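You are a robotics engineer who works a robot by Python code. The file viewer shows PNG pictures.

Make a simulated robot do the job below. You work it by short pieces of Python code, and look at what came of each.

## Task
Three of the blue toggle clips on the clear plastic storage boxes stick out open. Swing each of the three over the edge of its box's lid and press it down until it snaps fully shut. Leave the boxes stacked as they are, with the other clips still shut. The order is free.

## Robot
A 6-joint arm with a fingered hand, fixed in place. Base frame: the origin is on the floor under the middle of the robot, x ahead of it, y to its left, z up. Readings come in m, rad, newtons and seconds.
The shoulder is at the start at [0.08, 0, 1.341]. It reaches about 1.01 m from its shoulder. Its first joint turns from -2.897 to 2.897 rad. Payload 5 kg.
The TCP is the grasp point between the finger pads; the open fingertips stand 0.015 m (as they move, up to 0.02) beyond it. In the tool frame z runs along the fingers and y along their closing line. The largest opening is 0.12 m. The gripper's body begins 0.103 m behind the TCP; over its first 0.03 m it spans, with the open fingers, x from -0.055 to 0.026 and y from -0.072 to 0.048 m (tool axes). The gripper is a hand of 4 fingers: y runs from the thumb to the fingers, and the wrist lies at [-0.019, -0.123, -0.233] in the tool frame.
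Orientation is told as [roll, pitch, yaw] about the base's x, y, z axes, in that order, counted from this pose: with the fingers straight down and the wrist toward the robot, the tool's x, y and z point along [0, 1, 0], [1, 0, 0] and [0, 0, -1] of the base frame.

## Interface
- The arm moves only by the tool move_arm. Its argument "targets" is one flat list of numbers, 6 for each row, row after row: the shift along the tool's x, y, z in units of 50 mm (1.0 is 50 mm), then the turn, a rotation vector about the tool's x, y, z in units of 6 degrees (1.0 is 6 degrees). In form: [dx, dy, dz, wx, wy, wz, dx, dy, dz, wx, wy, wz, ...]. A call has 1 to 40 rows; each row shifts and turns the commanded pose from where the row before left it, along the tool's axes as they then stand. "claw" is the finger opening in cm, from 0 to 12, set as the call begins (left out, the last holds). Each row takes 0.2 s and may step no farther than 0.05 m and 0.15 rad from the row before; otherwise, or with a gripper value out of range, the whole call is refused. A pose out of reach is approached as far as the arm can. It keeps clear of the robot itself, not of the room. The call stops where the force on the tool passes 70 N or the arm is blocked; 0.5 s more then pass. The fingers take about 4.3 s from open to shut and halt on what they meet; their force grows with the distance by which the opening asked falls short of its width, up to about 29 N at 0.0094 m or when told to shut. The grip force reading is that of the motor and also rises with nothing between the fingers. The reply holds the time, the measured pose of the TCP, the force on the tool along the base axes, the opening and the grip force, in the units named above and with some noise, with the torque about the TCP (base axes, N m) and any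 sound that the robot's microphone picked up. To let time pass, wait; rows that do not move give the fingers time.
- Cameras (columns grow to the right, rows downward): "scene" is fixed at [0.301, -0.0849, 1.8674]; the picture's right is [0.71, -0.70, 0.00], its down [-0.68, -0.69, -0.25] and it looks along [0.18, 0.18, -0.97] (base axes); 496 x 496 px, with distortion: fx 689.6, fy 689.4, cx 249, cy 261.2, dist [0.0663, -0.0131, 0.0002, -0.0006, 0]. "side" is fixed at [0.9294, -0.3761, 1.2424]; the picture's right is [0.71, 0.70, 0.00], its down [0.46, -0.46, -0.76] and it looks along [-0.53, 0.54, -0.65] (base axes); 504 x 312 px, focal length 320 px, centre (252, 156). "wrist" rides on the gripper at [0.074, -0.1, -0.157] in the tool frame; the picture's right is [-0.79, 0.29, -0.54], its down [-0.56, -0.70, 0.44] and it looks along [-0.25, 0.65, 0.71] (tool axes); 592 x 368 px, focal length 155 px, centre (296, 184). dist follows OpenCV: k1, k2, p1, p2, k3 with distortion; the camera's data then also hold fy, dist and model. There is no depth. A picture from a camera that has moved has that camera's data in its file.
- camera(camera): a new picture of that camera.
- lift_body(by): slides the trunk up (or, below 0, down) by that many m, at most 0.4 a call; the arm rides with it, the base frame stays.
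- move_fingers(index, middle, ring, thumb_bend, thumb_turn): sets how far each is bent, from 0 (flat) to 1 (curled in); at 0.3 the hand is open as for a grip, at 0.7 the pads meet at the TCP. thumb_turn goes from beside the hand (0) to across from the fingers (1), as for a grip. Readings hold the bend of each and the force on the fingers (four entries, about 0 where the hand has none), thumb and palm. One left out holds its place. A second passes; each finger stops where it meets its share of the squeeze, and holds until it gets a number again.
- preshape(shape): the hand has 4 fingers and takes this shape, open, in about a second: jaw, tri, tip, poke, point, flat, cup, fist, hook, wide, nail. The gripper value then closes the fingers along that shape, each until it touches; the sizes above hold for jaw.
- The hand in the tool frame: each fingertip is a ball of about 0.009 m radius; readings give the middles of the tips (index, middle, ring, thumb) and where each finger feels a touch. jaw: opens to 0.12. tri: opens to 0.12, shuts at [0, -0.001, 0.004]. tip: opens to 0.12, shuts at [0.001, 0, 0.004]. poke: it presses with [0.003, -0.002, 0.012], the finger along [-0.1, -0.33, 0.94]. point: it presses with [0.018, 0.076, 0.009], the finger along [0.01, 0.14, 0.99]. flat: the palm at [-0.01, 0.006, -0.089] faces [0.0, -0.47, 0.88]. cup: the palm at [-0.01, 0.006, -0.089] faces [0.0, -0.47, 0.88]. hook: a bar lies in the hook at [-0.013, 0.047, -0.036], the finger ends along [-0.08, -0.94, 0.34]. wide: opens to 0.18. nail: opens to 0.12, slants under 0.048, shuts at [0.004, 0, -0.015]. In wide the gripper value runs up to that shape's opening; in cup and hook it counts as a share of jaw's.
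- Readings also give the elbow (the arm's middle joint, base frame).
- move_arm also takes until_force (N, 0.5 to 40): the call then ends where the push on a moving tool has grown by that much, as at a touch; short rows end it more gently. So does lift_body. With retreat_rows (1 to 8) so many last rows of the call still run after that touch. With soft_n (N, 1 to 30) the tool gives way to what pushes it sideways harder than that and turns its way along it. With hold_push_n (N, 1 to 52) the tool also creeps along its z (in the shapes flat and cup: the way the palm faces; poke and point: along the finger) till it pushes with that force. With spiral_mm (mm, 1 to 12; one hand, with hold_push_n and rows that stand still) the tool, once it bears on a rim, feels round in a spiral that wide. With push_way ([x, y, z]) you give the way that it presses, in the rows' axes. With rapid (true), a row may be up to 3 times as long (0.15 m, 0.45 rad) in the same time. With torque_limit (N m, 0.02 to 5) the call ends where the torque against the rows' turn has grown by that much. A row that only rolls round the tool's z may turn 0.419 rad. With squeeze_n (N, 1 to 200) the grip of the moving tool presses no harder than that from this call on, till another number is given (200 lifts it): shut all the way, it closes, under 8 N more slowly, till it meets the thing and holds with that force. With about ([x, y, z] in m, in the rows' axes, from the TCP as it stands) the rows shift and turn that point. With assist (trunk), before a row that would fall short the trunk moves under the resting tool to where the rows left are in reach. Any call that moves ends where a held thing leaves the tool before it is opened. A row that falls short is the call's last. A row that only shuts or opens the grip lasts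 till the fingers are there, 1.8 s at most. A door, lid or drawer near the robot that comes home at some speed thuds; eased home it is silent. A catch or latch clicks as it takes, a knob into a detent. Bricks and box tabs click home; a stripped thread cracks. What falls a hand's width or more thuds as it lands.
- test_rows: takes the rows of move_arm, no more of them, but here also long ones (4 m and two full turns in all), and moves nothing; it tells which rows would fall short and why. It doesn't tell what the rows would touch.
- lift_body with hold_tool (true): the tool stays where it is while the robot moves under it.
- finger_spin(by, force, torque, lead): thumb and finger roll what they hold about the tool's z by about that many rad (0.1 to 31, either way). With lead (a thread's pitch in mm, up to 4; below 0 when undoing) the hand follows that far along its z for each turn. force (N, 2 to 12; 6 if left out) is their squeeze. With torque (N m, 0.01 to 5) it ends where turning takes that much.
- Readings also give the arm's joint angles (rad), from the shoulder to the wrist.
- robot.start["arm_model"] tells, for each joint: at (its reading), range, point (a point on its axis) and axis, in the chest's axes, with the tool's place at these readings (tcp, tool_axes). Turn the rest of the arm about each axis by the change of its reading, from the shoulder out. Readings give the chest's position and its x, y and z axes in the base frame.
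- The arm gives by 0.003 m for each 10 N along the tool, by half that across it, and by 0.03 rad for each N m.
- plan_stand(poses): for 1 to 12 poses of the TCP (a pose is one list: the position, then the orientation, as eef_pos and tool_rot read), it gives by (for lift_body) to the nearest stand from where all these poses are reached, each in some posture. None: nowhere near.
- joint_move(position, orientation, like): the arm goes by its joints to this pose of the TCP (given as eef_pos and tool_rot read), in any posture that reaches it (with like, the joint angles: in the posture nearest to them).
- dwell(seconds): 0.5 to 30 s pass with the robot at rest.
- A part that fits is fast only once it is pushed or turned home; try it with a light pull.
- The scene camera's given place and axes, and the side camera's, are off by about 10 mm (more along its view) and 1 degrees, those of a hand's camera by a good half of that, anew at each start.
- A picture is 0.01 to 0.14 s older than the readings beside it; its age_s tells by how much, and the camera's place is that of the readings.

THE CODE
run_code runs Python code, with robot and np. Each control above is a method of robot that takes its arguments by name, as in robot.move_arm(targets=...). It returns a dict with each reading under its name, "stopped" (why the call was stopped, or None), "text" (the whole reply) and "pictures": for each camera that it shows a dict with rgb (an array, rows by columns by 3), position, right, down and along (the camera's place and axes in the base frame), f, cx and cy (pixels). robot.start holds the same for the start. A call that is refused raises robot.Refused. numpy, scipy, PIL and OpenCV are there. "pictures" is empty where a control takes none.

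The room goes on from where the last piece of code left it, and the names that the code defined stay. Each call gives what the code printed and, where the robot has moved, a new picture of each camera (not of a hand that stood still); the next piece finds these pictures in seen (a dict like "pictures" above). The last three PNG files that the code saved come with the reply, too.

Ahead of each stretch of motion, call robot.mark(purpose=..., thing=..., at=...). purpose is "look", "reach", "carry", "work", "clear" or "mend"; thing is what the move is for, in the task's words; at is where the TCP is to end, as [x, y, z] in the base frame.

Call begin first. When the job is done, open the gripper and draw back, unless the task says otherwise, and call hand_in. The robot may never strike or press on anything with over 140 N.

Request:
begin()

```text
The code runs in /workdir/runs/start0.
time: 0.0
eef_pos: [0.4204, -0.222, 0.8926]
tool_rot: [0.002, 0.001, 0.002]
wrist_force: [-0.7, 0.4, 0.3]
torque: [-0.01, -0.02, 0.01]
grip_width: 0.1196
gripper_force: 0.1
shape: jaw
bend: [0.3, 0.3, 0.3, 0.3, 0.97]
finger forces: [0.0, 0.0, 0.0, 0.0, 0.1, 0.1]
fingertips: [[0.0076, 0.0684, 0.004], [-0.0134, 0.0689, 0.0054], [-0.0359, 0.0692, 0.0005], [0.0, -0.0691, 0.002]]
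joint angles: [0.836, 0.005, 0.0, 2.271, 0.473, -1.784, -0.616]
elbow: [0.1064, -0.0305, 0.9332]
trunk travel left (down, up): [-0.621, 0.219]
chest position: [0.0004, -0.0002, 1.3411]
chest axes: [[1.0, -0.0002, 0.0], [0.0002, 1.0, 0.0001], [0.0, -0.0001, 1.0]]
at 0 s; pictures: scene, wrist, side
```

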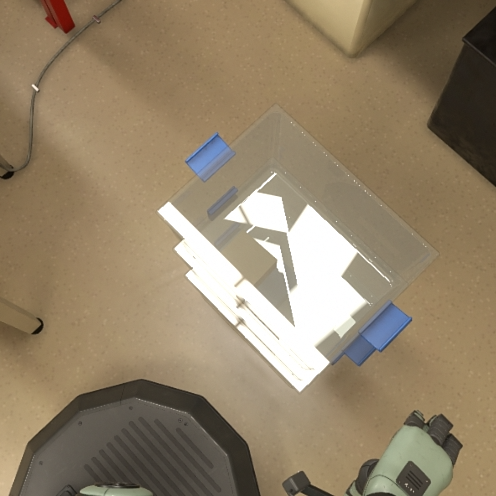

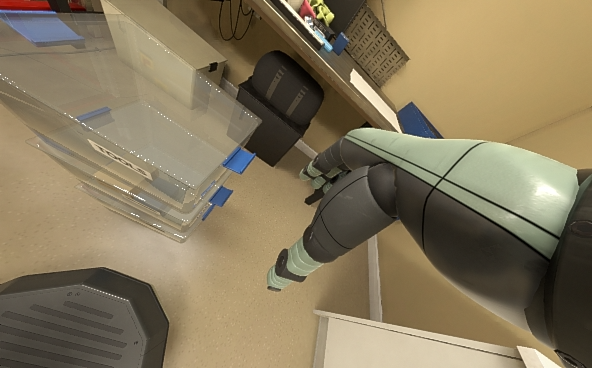

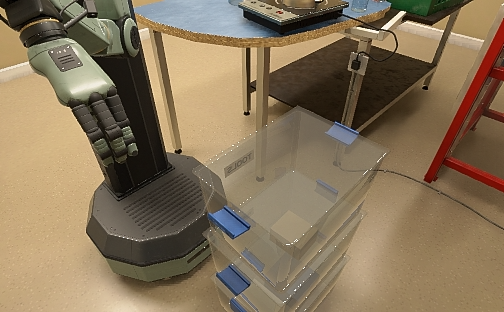

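```python
from PIL import Image
import cv2
print(robot.start.keys())
P=robot.start['pictures']
for k,v in P.items():
    print(k,{a:b for a,b in v.items() if a!='rgb'})
print(robot.start['arm_model'])
def crop(rgb,box,s,name):
    im=Image.fromarray(np.asarray(rgb).astype(np.uint8)).crop(box)
    im=im.resize((im.width*s,im.height*s),Image.BICUBIC); im.save(name)
crop(P['scene']['rgb'],(140,90,460,410),3,'a.png')
crop(P['side']['rgb'],(180,90,410,312),5,'b.png')
crop(P['wrist']['rgb'],(0,0,300,260),4,'c.png')
```

```text
dict_keys(['stopped', 'text', 'time', 'eef_pos', 'tool_rot', 'wrist_force', 'torque', 'grip_width', 'gripper_force', 'shape', 'bend', 'finger forces', 'fingertips', 'joint angles', 'elbow', 'trunk travel left (down, up)', 'chest position', 'chest axes', 'pictures', 'arm_model'])
scene {'position': array([ 0.301 , -0.0849,  1.8674]), 'right': array([ 0.714 , -0.7001,  0.    ]), 'down': array([-0.6774, -0.6908, -0.2527]), 'along': array([ 0.1769,  0.1804, -0.9675]), 'f': 689.6, 'cx': 249.0, 'cy': 261.2, 'fy': 689.4, 'dist': array([ 0.0663, -0.0131,  0.0002, -0.0006,  0.    ]), 'model': 'radial', 'age_s': 0.043}
wrist {'position': array([ 0.3214, -0.1476,  1.0495]), 'right': array([ 0.2876, -0.789 ,  0.5429]), 'down': array([-0.7002, -0.56  , -0.443 ]), 'along': array([ 0.6536, -0.2528, -0.7135]), 'f': 155.1, 'cx': 296.0, 'cy': 184.0, 'age_s': 0.048}
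side {'position': array([ 0.9294, -0.3761,  1.2424]), 'right': array([0.7121, 0.7021, 0.    ]), 'down': array([ 0.4574, -0.4639, -0.7587]), 'along': array([-0.5327,  0.5402, -0.6514]), 'f': 320.0, 'cx': 252.0, 'cy': 156.0, 'age_s': 0.098}
{'at': [0.83619, 0.00489, 0.0, 2.27137, 0.47386, -1.78303, -0.6161], 'range': [[-2.86234, 2.86234], [-1.15192, 2.16421], [0.0, 0.0], [0.03491, 2.56563], [-2.86234, 2.86234], [-2.00713, 2.00713], [-3.00197, 3.00197]], 'point': [[0.0799, 0.0001, 0.1051], [0.0799, 0.0001, 0.0001], [0.0804, -0.0004, -0.1221], [0.1073, -0.0302, -0.4068], [0.1796, -0.1102, -0.3658], [0.2975, -0.2408, -0.2159], [0.3396, -0.2409, -0.2718]], 'axis': [[0.0, -0.0001, -1.0], [-0.7421, -0.6703, 0.0], [0.0, 0.0, 0.0], [-0.7421, -0.6703, 0.0], [0.5103, -0.565, 0.6484], [-0.4621, -0.816, -0.3473], [0.6016, -0.0006, -0.7988]], 'slides': [False, False, False, False, False, False, False], 'tcp': [0.4204, -0.2215, -0.449], 'tool_axes': [[0.0005, 1.0, -0.0004], [1.0, -0.0005, -0.0003], [-0.0003, -0.0004, -1.0]]}
at 0 s; pictures: a.png, b.png, c.png
```

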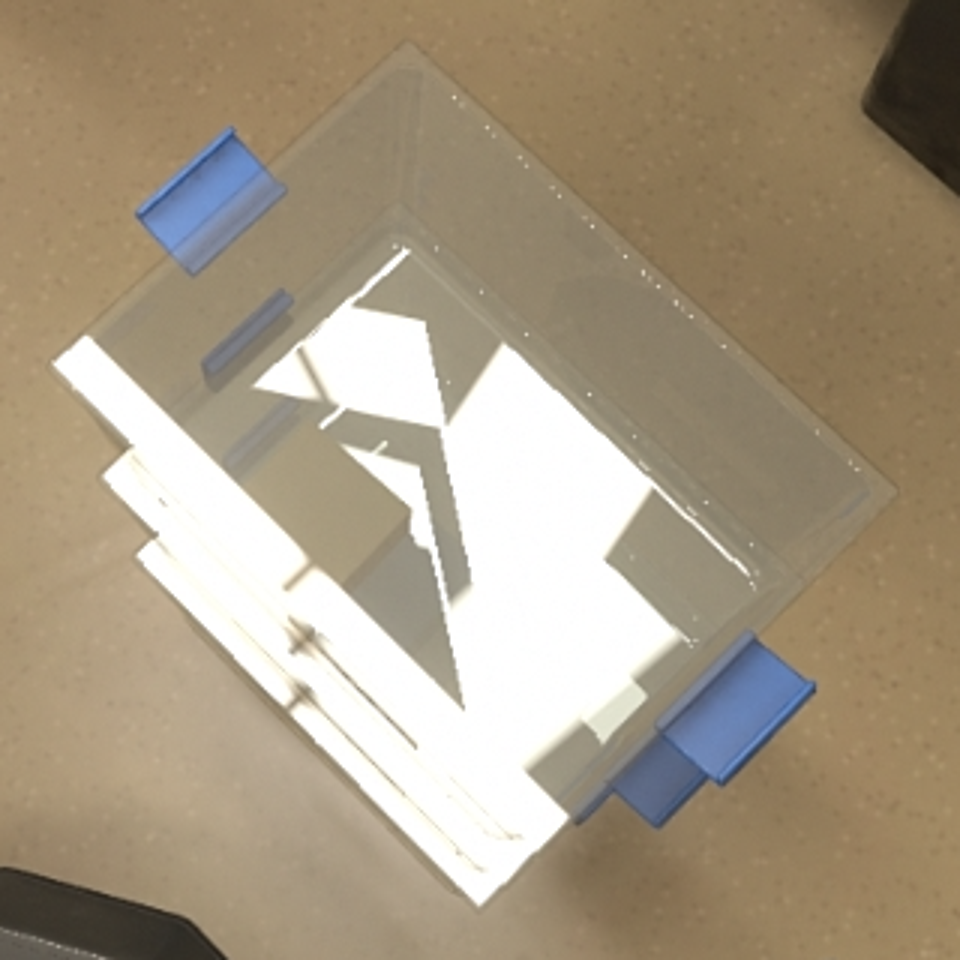

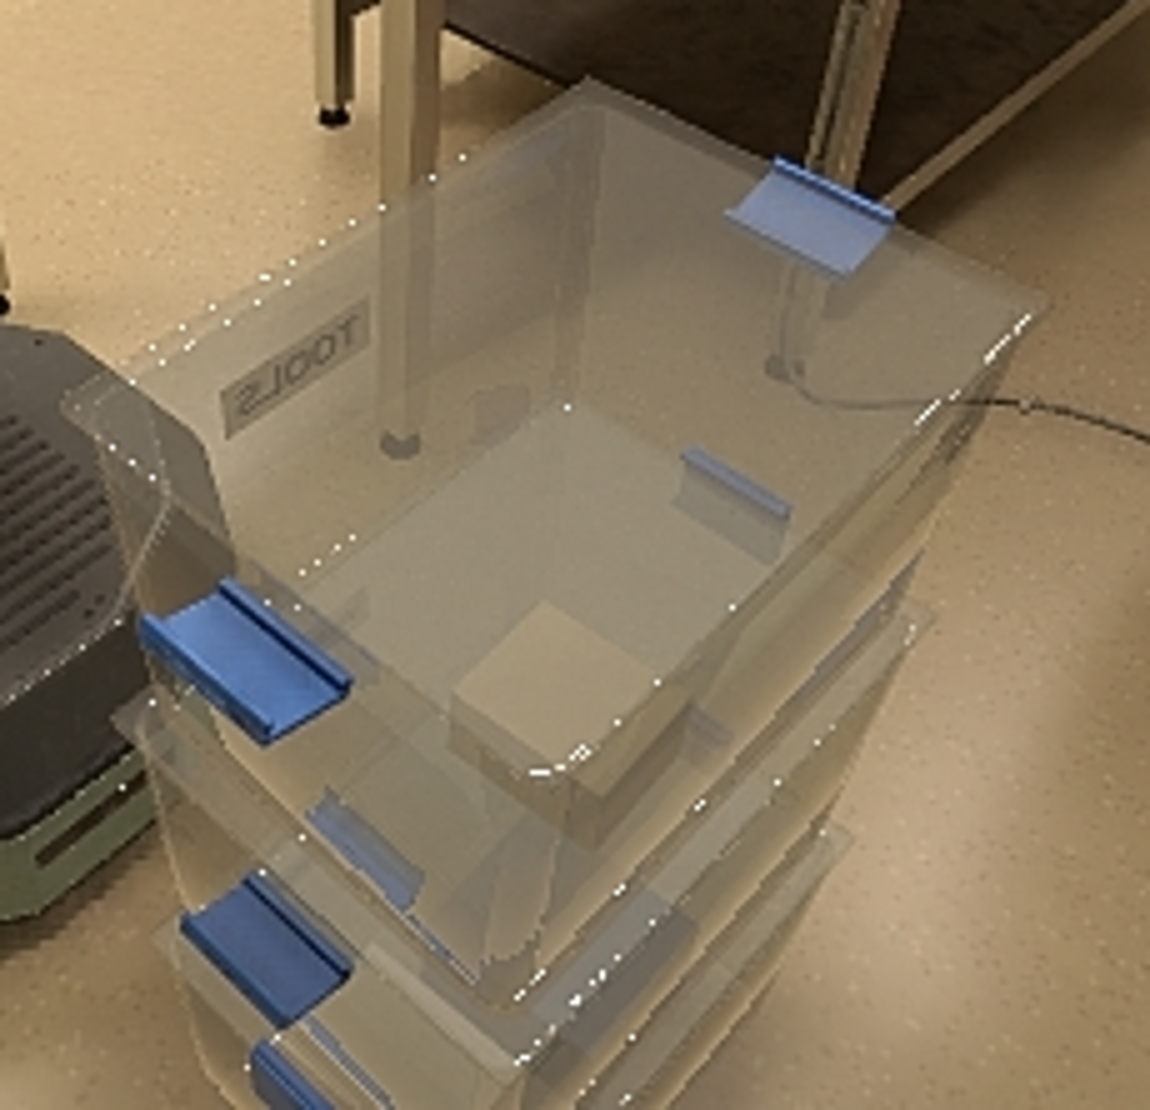

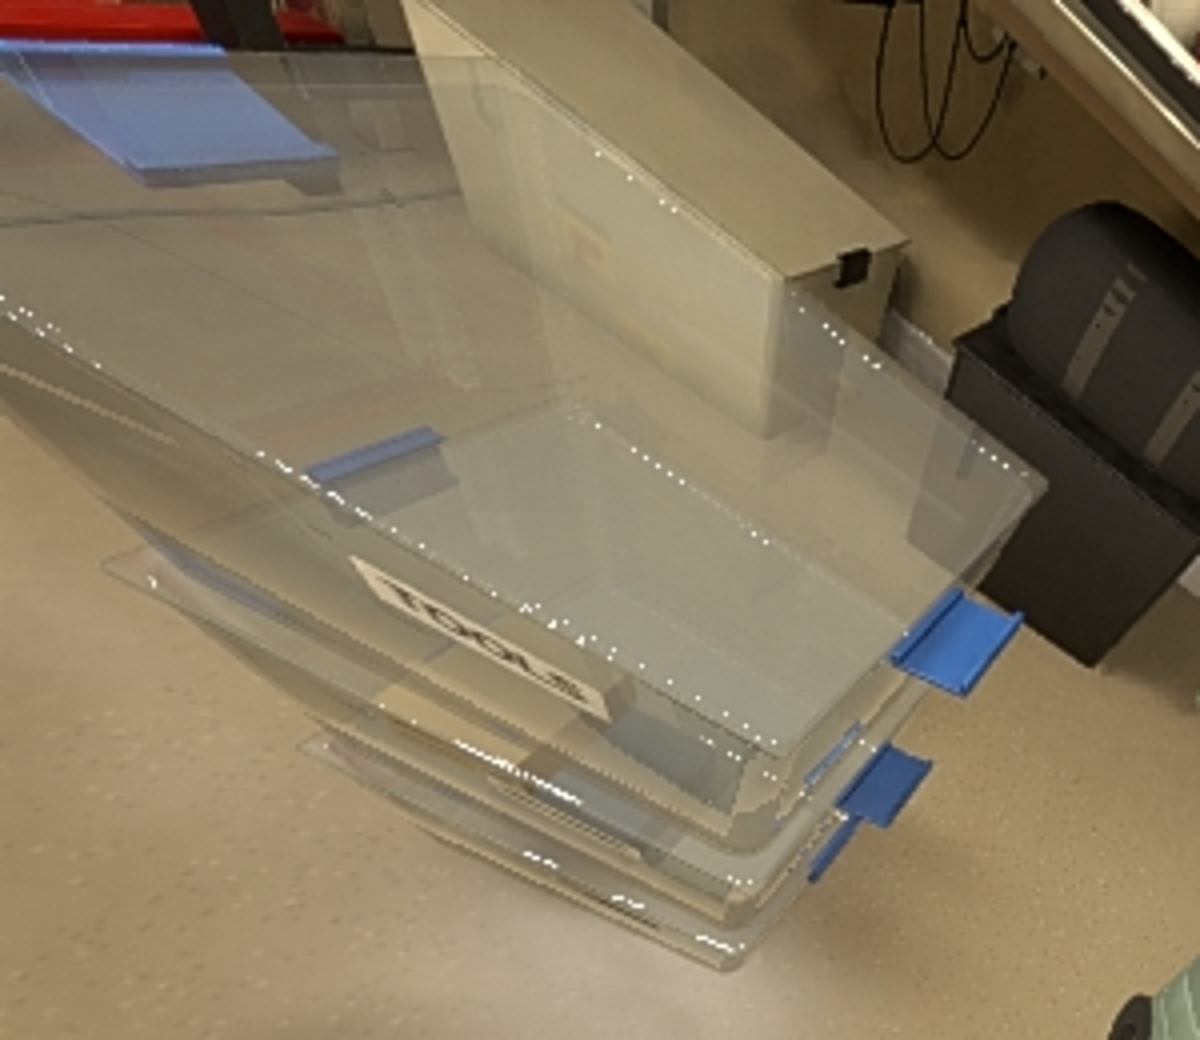

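```python
def avg(cam,n=6):
    L=[robot.camera(camera=cam)['pictures'][cam] for _ in range(n)]
    d=dict(L[-1]); d['rgb']=np.mean([np.asarray(l['rgb'],float) for l in L],0)
    return d
A={c:avg(c) for c in ['scene','side','wrist']}
from PIL import ImageDraw
def gcrop(rgb,box,s,name=None,step=10,pts=None):
    im=Image.fromarray(np.clip(np.asarray(rgb),0,255).astype(np.uint8)).crop(box)
    im=im.resize((im.width*s,im.height*s),Image.BICUBIC)
    d=ImageDraw.Draw(im)
    for x in range((box[0]//step+1)*step,box[2],step):
        X=(x-box[0]+.5)*s; d.line([(X,0),(X,8)],fill='red'); d.text((X+2,8),str(x),fill='red')
    for y in range((box[1]//step+1)*step,box[3],step):
        Y=(y-box[1]+.5)*s; d.line([(0,Y),(8,Y)],fill='red'); d.text((10,Y-4),str(y),fill='red')
    if pts is not None:
        for p in pts:
            X=(p[0]-box[0]+.5)*s;Y=(p[1]-box[1]+.5)*s
            d.ellipse([X-2,Y-2,X+2,Y+2],fill='red')
    if name: im.save(name)
    return im
def mont(ims,name):
    W=sum(i.width for i in ims);H=max(i.height for i in ims)
    o=Image.new('RGB',(W,H));x=0
    for i in ims:o.paste(i,(x,0));x+=i.width
    o.save(name)
mont([gcrop(A['scene']['rgb'],(175,125,250,230),9),gcrop(A['scene']['rgb'],(325,290,420,380),9)],'a.png')
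mont([gcrop(A['side']['rgb'],(305,112,370,205),10),gcrop(A['side']['rgb'],(195,195,275,312),9)],'b.png')
mont([gcrop(A['wrist']['rgb'],(0,0,120,140),6),gcrop(A['wrist']['rgb'],(190,135,265,230),10)],'c.png')
```

```text
at 0 s; pictures: a.png, b.png, c.png
```

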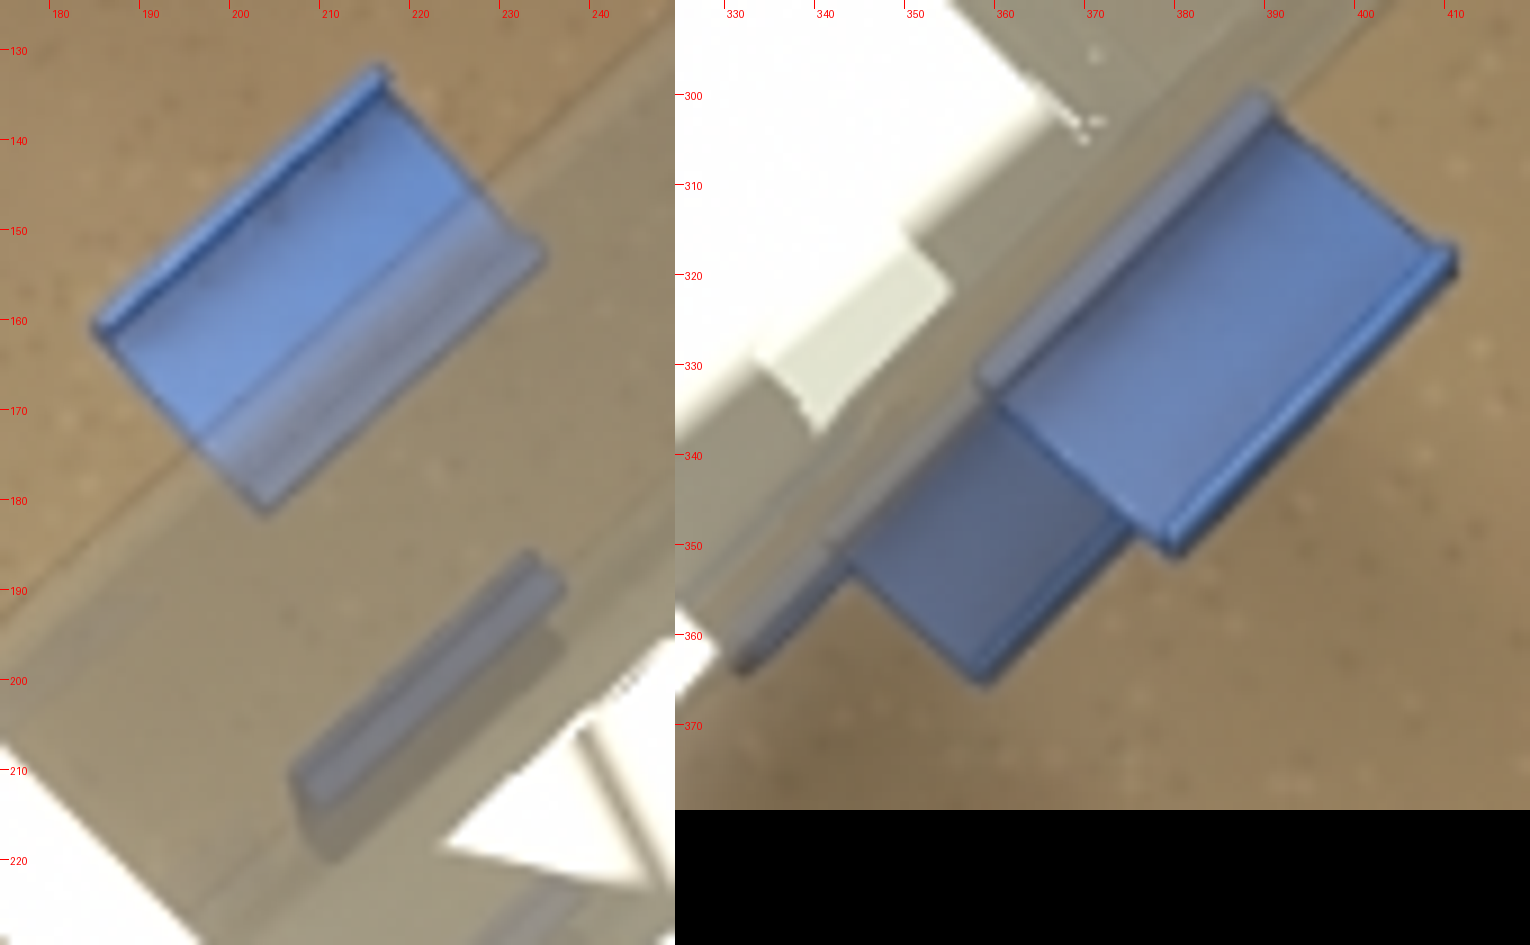

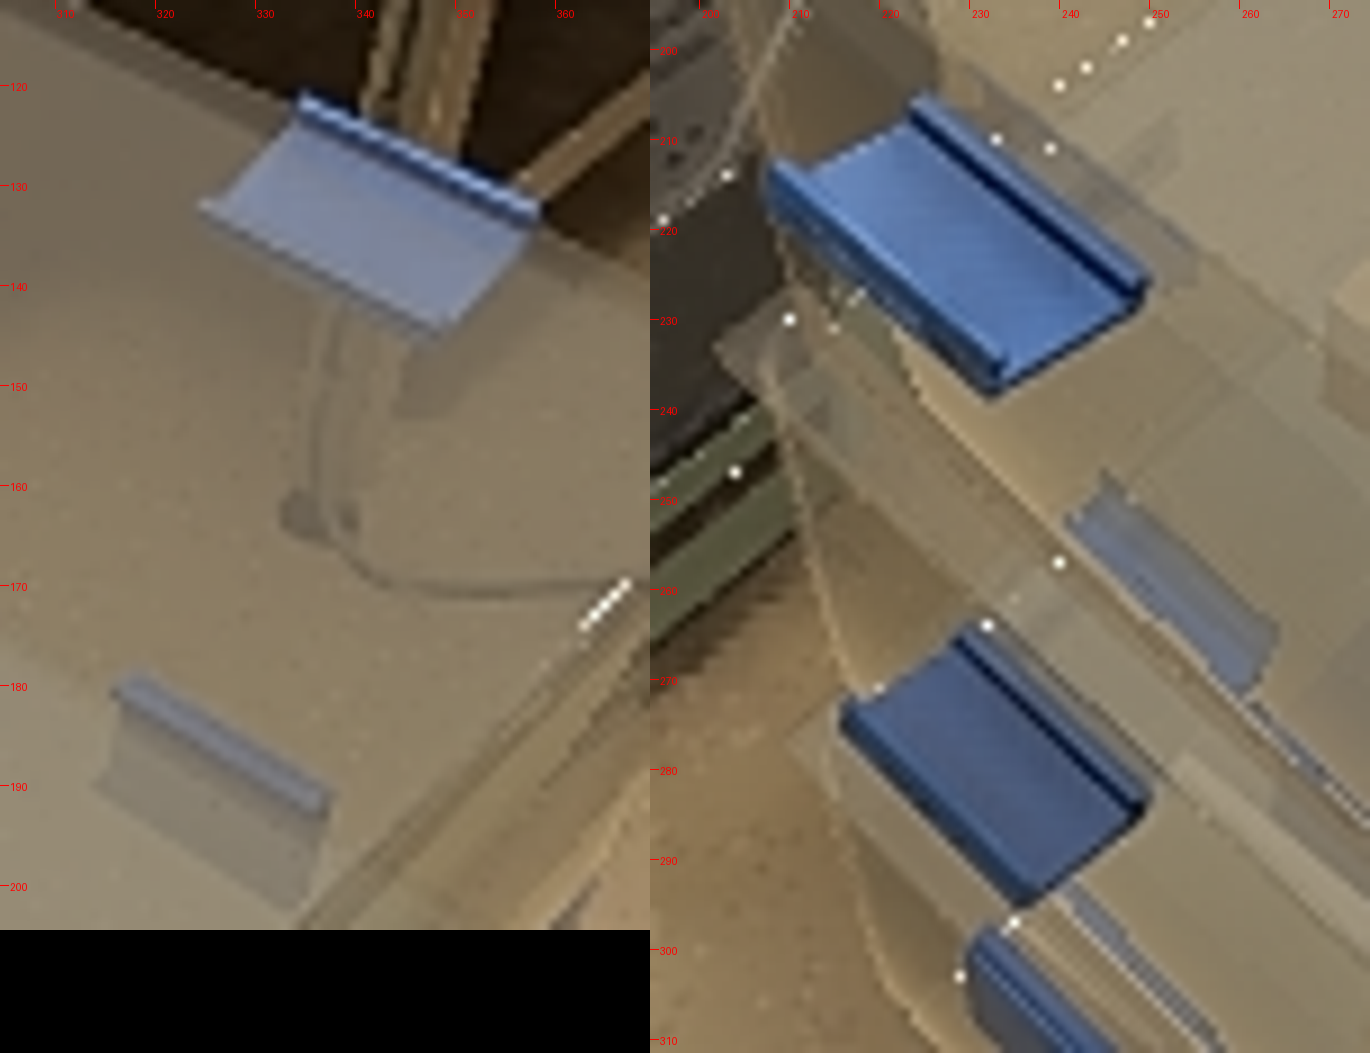

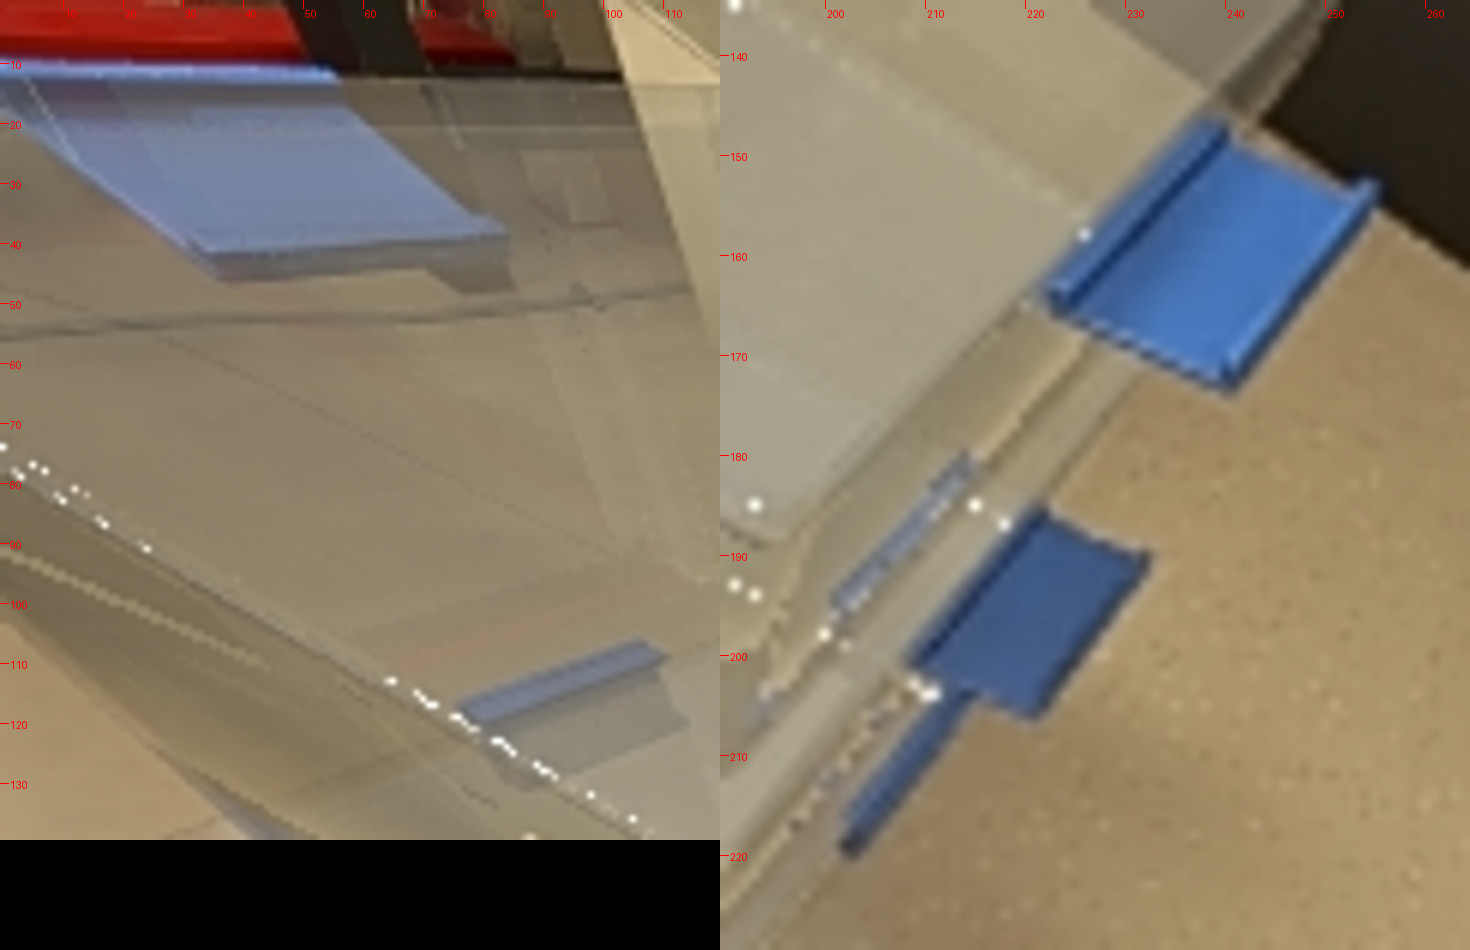

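```python
from scipy.optimize import least_squares
from scipy.spatial.transform import Rotation as Rot
def proj(c,X):
    X=np.atleast_2d(X)-c['position']
    z=X@c['along']; x=X@c['right']/z; y=X@c['down']/z
    if 'dist' in c:
        k1,k2,p1,p2,k3=c['dist']; r2=x*x+y*y; g=1+k1*r2+k2*r2**2+k3*r2**3
        x,y=x*g+2*p1*x*y+p2*(r2+2*x*x), y*g+p1*(r2+2*y*y)+2*p2*x*y
    return np.stack([c['f']*x+c['cx']-.5,c.get('fy',c['f'])*y+c['cy']-.5],1)
def adj(c,d):
    R=Rot.from_rotvec(d[3:]).as_matrix(); o=dict(c)
    o['position']=c['position']+d[:3]
    for k in['right','down','along']:o[k]=R@c[k]
    return o
def tri(obs,C):
    r=least_squares(lambda X:np.concatenate([proj(C[k],X)[0]-np.array(v) for k,v in obs.items()]),[.55,0,.7])
    return r.x,r.fun
R0=np.array([[0,1,0],[1,0,0],[0,0,-1.]]).T
def Rof(rpy): return Rot.from_euler('xyz',rpy).as_matrix()@R0
def rpyof(R): return Rot.from_matrix(R@R0.T).as_euler('xyz')
OB={
'TRtipF':dict(scene=(410.3,317),side=(233,234),wrist=(254.5,152.5)),
'TRtipN':dict(scene=(378.5,349.5),side=(208.5,212.5),wrist=(240,170.5)),
'TRhF':dict(scene=(389.5,300.5),side=(249.5,225),wrist=(239,146.5)),
'TRhN':dict(scene=(358.5,332),side=(224.5,205.5),wrist=(222.5,163.5)),
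'MRtipN':dict(scene=(358,364.5),side=(216.5,272),wrist=(220.5,204)),
'MRtipF':dict(side=(236.5,292),wrist=(232,189.7)),
'MRhF':dict(side=(249.5,282.5),wrist=(221.5,185.2)),
'MRhN':dict(scene=(341.5,350),side=(229,264),wrist=(208.3,200)),
'TLtipF':dict(scene=(217,132),side=(358,132),wrist=(55.5,11)),
'TLtipN':dict(scene=(185.3,160.5),side=(334.8,121)),
'MLtopF':dict(scene=(237.5,190),side=(336,192.5),wrist=(111,109)),
'MLtopN':dict(scene=(210,214.5),side=(315.5,180.5),wrist=(79,120.5)),
'L++':dict(scene=(275.7,103.3),side=(389.8,149.4),wrist=(118.4,13.9)),
'L-+':dict(scene=(157,210.7),side=(297.6,104.8)),
'L+-':dict(scene=(439.3,253),side=(288.6,245.2),wrist=(261.6,120.4)),
'L--':dict(scene=(299.7,392.3),side=(192,170.4),wrist=(194.1,189.1)),
}
np.set_printoptions(precision=4,suppress=True,linewidth=150)
for k,o in OB.items():
    X,r=tri(o,A);print(k,X,r.round(1))
s=robot.start
tips=np.array(s['eef_pos'])+np.array(s['fingertips'])@Rof(s['tool_rot']).T
print(tips)
for c in A: print(c,proj(A[c],tips))
mont([gcrop(A['scene']['rgb'],(395,400,475,480),9,pts=proj(A['scene'],tips)),gcrop(A['side']['rgb'],(80,110,150,180),10,pts=proj(A['side'],tips))],'a.png')
gcrop(A['wrist']['rgb'],(250,150,370,310),7,'b.png',pts=proj(A['wrist'],tips))
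```

```text
TRtipF [ 0.6377 -0.1288  0.7115] [-1.4 -0.5  1.3 -0.6  3.4  2.2]
TRtipN [ 0.5596 -0.1278  0.7098] [-1.8 -1.   1.  -0.5  3.6  2.2]
TRhF [ 0.6374 -0.0841  0.6973] [-2.  -0.8  0.6 -0.3  3.7  1.6]
TRhN [ 0.5594 -0.0836  0.6957] [-2.4 -1.   0.9 -0.6  4.1  1.9]
MRtipN [ 0.5607 -0.1292  0.47  ] [-1.8 -0.4  0.7 -0.1  3.6  1.1]
MRtipF [ 0.6323 -0.1248  0.4593] [ 1.  -0.5  1.1  1.6]
MRhF [ 0.6328 -0.0798  0.4463] [ 0.8 -0.4  0.7  1.1]
MRhN [ 0.5598 -0.0857  0.455 ] [-2.3 -0.2  0.6 -0.1  3.9  0.5]
TLtipF [0.6326 0.3454 0.7204] [-4.3 -0.  -0.1 -3.3  3.5  0.2]
TLtipN [0.5611 0.3423 0.7132] [-0.   0.1  0.1 -0. ]
MLtopF [0.6354 0.2996 0.5066] [-3.5 -0.1  0.2 -1.7  4.3  0.2]
MLtopN [0.555  0.3023 0.5053] [-4.7  0.3  0.1 -2.6  4.8 -0.3]
L++ [0.7375 0.3106 0.7393] [-7.8 -0.9 -0.2 -3.7  8.5  0.9]
L-+ [0.4566 0.298  0.7422] [ 0.   0.2  0.3 -0.1]
L+- [ 0.7438 -0.0884  0.7403] [-1.9  0.2  1.3 -0.2  3.9  1.3]
L-- [ 0.4325 -0.0841  0.7291] [ 6.1 -9.9 -3.4 -3.6 -3.1  9.9]
[[ 0.4888 -0.2143  0.8885]
 [ 0.4893 -0.2353  0.8871]
 [ 0.4897 -0.2578  0.892 ]
 [ 0.3513 -0.2221  0.8907]]
scene [[411.3924 412.6348]
 [422.9095 423.6962]
 [436.475  435.7363]
 [347.2273 490.8192]]
side [[135.6161 150.7805]
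 [124.8534 157.2307]
 [111.6679 161.4872]
 [ 94.8821 119.9062]]
wrist [[304.0872 177.9862]
 [313.832  185.6581]
 [326.3558 191.9649]
 [276.2562 276.704 ]]
at 0 s; pictures: a.png, b.png
```

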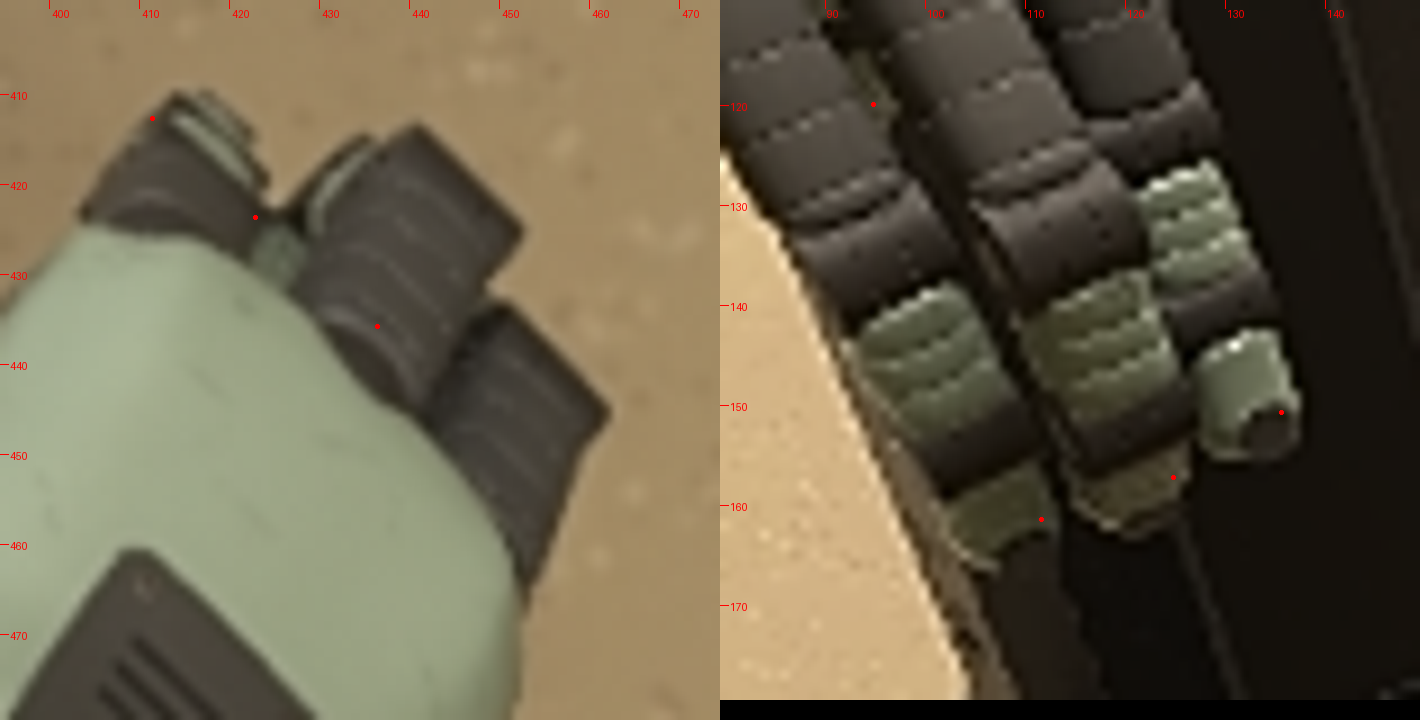

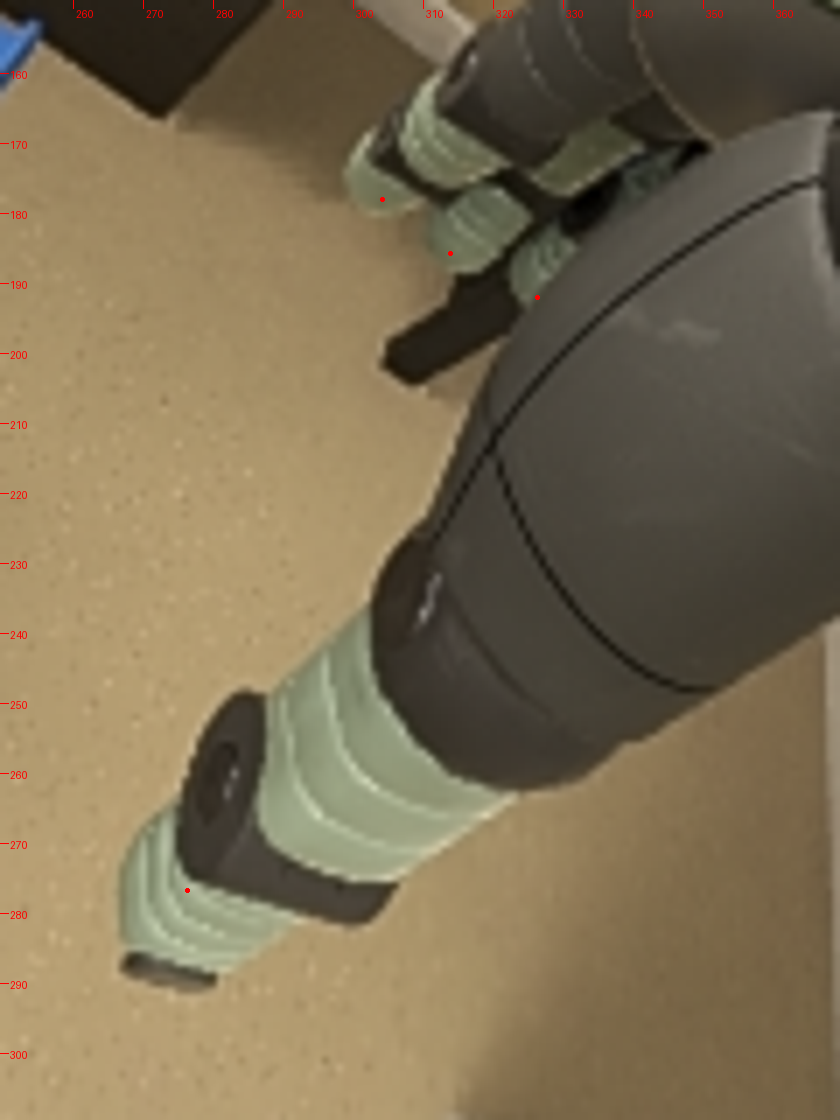

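```python
OB['L--'].pop('scene')
names=list(OB)
KN=[('side',tips[0],(132,149)),('side',tips[1],(120.5,156)),('side',tips[2],(107,160)),
    ('wrist',tips[0],(304.5,174.5)),('wrist',tips[1],(316,183)),('wrist',tips[2],(328,188.5)),('wrist',tips[3],(277,277))]
def cams(p): return {k:adj(A[k],p[6*i:6*i+6]) for i,k in enumerate(['scene','side','wrist'])}
def res(p):
    C=cams(p);X=dict(zip(names,p[18:].reshape(-1,3)));r=[]
    for n in names:
        for k,v in OB[n].items(): r+=list((proj(C[k],X[n])[0]-v)/(1.5 if n[0]=='L' else .7))
    for k,x,v in KN: r+=list((proj(C[k],x)[0]-v)/1.5)
    r+=list(p[:18]/np.array(([.007]*3+[.012]*3)*2+[.004]*3+[.007]*3))
    for a,b in [('TRtipF','TRtipN'),('TRhF','TRhN'),('MRtipF','MRtipN'),('MRhF','MRhN'),('TLtipF','TLtipN'),('MLtopF','MLtopN'),('L++','L-+'),('L++','L+-'),('L+-','L--')]:
        r.append((X[a][2]-X[b][2])/.001)
    return np.array(r)
p0=np.concatenate([np.zeros(18)]+[tri(OB[n],A)[0] for n in names])
sol=least_squares(res,p0,loss='soft_l1');print(sol.cost,sol.x[:18].reshape(3,6))
for n,x in zip(names,sol.x[18:].reshape(-1,3)):print(n,x)
C=cams(sol.x)
M=robot.start['arm_model']
def fk(q,cz=1.3411):
    R=np.eye(3);t=np.zeros(3);pts=[]
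    for i in range(7):
        p=np.array(M['point'][i]);pts.append(R@p+t+[0,0,cz])
        Ri=Rot.from_rotvec(np.array(M['axis'][i])*(q[i]-M['at'][i])).as_matrix()
        t=t+R@(p-Ri@p);R=R@Ri
    return R@np.array(M['tcp'])+t+[0,0,cz],R@np.array(M['tool_axes']).T,np.array(pts)
def ik(p,R,q0,cz):
    idx=[0,1,3,4,5,6]
    def f(x):
        q=np.zeros(7);q[idx]=x;a,b,_=fk(q,cz)
        return np.r_[a-p,.3*Rot.from_matrix(b@R.T).as_rotvec()]
    rg=np.array(M['range'])[idx]
    s=least_squares(f,np.clip(np.array(q0)[idx],rg[:,0]+1e-4,rg[:,1]-1e-4),bounds=(rg[:,0],rg[:,1]))
    q=np.zeros(7);q[idx]=s.x;return q,np.linalg.norm(s.fun)
TIP=np.array([.018,.075,0.0])
q=robot.start['joint angles']
for nm,tp,th,cz in [('low',(.495,-.204,.56),0,1.01),('mid',(.55,-.18,.5),35,1.01),('MR0',(.595,-.15,.44),68,1.01),('MR1',(.595,-.095,.49),68,1.01),('TR0',(.595,-.15,.68),68,1.21),('TR1',(.595,-.095,.73),68,1.21),('o',(.595,-.08,.83),45,1.21),('over',(.595,.1,.85),0,1.21),('o',(.595,.33,.83),-35,1.21),('TL0',(.59,.37,.70),-60,1.21),('TL1',(.59,.32,.73),-60,1.21)]:
    R=Rof([np.radians(th),0,0]);q,e=ik(np.array(tp)-R@TIP,R,q,cz);pts=fk(q,cz)[2]
    print(nm,q.round(2),round(e,4),'elbow',pts[3].round(2),'wrist',pts[5].round(2))
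```

```text
13.30239188263613 [[ 0.0053  0.0004  0.0017  0.0064  0.007   0.0042]
 [ 0.0029  0.0044 -0.0012 -0.0007 -0.0038 -0.0015]
 [ 0.0012 -0.0031 -0.0084  0.     -0.0024 -0.0046]]
TRtipF [ 0.6387 -0.1226  0.7019]
TRtipN [ 0.5601 -0.1224  0.7018]
TRhF [ 0.6386 -0.0778  0.6873]
TRhN [ 0.5603 -0.0782  0.6872]
MRtipN [ 0.561  -0.1222  0.4558]
MRtipF [ 0.637  -0.1228  0.4557]
MRhF [ 0.6376 -0.0779  0.4415]
MRhN [ 0.5603 -0.0785  0.4415]
TLtipF [0.6399 0.3559 0.7027]
TLtipN [0.5601 0.3567 0.7025]
MLtopF [0.6401 0.3114 0.4857]
MLtopN [0.5594 0.3127 0.4855]
L++ [0.7453 0.3155 0.7278]
L-+ [0.4546 0.3129 0.7278]
L+- [ 0.746  -0.081   0.7278]
L-- [ 0.4519 -0.0809  0.7276]
low [ 0.84  0.    0.    2.27  0.48 -1.78 -0.62] 0.0 elbow [ 0.11 -0.03  0.6 ] wrist [ 0.3  -0.24  0.79]
mid [ 0.9   0.16  0.    1.69  0.87 -1.74 -0.49] 0.0 elbow [ 0.14 -0.08  0.61] wrist [ 0.35 -0.34  0.67]
MR0 [ 0.88  0.39  0.    0.82  1.22 -1.64 -0.64] 0.0 elbow [ 0.2  -0.15  0.65] wrist [ 0.4  -0.38  0.49]
MR1 [ 0.8   0.21  0.    1.25  1.26 -1.65 -0.38] 0.0 elbow [ 0.16 -0.09  0.62] wrist [ 0.4  -0.33  0.54]
TR0 [ 0.88  0.33  0.    1.04  1.23 -1.69 -0.49] 0.0 elbow [ 0.19 -0.13  0.84] wrist [ 0.4  -0.38  0.73]
TR1 [ 0.8   0.19  0.    1.39  1.27 -1.68 -0.26] 0.0 elbow [ 0.16 -0.08  0.82] wrist [ 0.4  -0.33  0.78]
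o [ 0.71  0.18  0.    1.96  1.   -1.8  -0.  ] 0.0 elbow [ 0.16 -0.07  0.82] wrist [ 0.4  -0.27  0.97]
over [-0.19  0.18  0.    2.4  -0.12 -1.94  0.11] 0.0 elbow [0.19 0.02 0.82] wrist [0.4  0.06 1.08]
o [-0.94  0.52  0.    1.67 -0.96 -1.97  0.23] 0.0 elbow [0.22 0.19 0.88] wrist [0.4  0.43 1.04]
TL0 [-1.06  0.74  0.    0.68 -1.1  -1.82  0.61] 0.0 elbow [0.23 0.27 0.94] wrist [0.39 0.55 0.85]
TL1 [-1.02  0.56  0.    1.1  -1.17 -1.88  0.37] 0.0 elbow [0.21 0.21 0.89] wrist [0.39 0.5  0.88]
at 0 s; pictures: none, as the robot has not moved
```

```python
robot.mark(purpose='reach',thing='open blue clip on the right of the middle box',at=[0.42,-0.222,0.563])
r=robot.preshape(shape='point');print(r['text'])
B={c:avg(c) for c in ['scene','side','wrist']};rB=r
r=robot.lift_body(by=-0.33);print(r['text'])
D={c:avg(c) for c in ['scene','side','wrist']};rD=r
def tipsof(s): return np.array(s['eef_pos'])+np.array(s['fingertips'])@Rof(s['tool_rot']).T
mont([gcrop(B['side']['rgb'],(60,80,160,180),7,pts=proj(B['side'],tipsof(rB))),gcrop(D['side']['rgb'],(90,150,190,250),7,pts=proj(D['side'],tipsof(rD)))],'a.png')
gcrop(D['wrist']['rgb'],(100,0,400,280),4,'b.png',step=20,pts=proj(D['wrist'],tipsof(rD)))
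gcrop(D['scene']['rgb'],(300,390,440,496),8,'c.png',pts=proj(D['scene'],tipsof(rD)))
```

```text
time: 1.6
eef_pos: [0.4203, -0.222, 0.8928]
tool_rot: [0.0, 0.001, 0.002]
wrist_force: [0.1, 0.1, 0.2]
torque: [0.01, -0.01, 0.05]
grip_width: 0.1154
gripper_force: 0.1
shape: point
bend: [0.28, 0.97, 0.97, 1.0, 0.63]
finger forces: [0.1, 0.1, 0.0, 0.0, 0.0, 0.1]
fingertips: [[0.0182, 0.0759, -0.0015], [-0.0124, -0.0098, -0.0615], [-0.0318, -0.0127, -0.0678], [0.0221, 0.0383, -0.0321]]
joint angles: [0.836, 0.005, 0.0, 2.272, 0.473, -1.784, -0.616]
elbow: [0.1064, -0.0305, 0.9332]
trunk travel left (down, up): [-0.621, 0.219]
chest position: [0.0002, -0.0002, 1.3411]
chest axes: [[1.0, 0.0, 0.0001], [0.0, 1.0, 0.0001], [-0.0001, -0.0001, 1.0]]
time: 6.0
eef_pos: [0.4212, -0.2226, 0.5635]
tool_rot: [0.0, 0.001, 0.0]
wrist_force: [-0.7, 0.1, -0.2]
torque: [-0.02, -0.02, -0.04]
grip_width: 0.1154
gripper_force: 0.1
shape: point
bend: [0.28, 1.0, 1.0, 0.99, 0.87]
finger forces: [0.1, 0.1, 0.1, 0.0, 0.0, 0.0]
fingertips: [[0.0182, 0.075, 0.0003], [-0.0117, -0.0094, -0.0683], [-0.0334, -0.011, -0.0744], [0.0221, 0.0361, -0.0323]]
joint angles: [0.838, 0.007, 0.0, 2.272, 0.475, -1.784, -0.616]
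elbow: [0.1084, -0.0319, 0.6052]
trunk travel left (down, up): [-0.291, 0.549]
chest position: [-0.0001, 0.0013, 1.0116]
chest axes: [[1.0, 0.0, 0.0], [0.0, 1.0, 0.0], [0.0, 0.0, 1.0]]
at 6 s; pictures: scene, wrist, side, a.png, b.png, c.png
```

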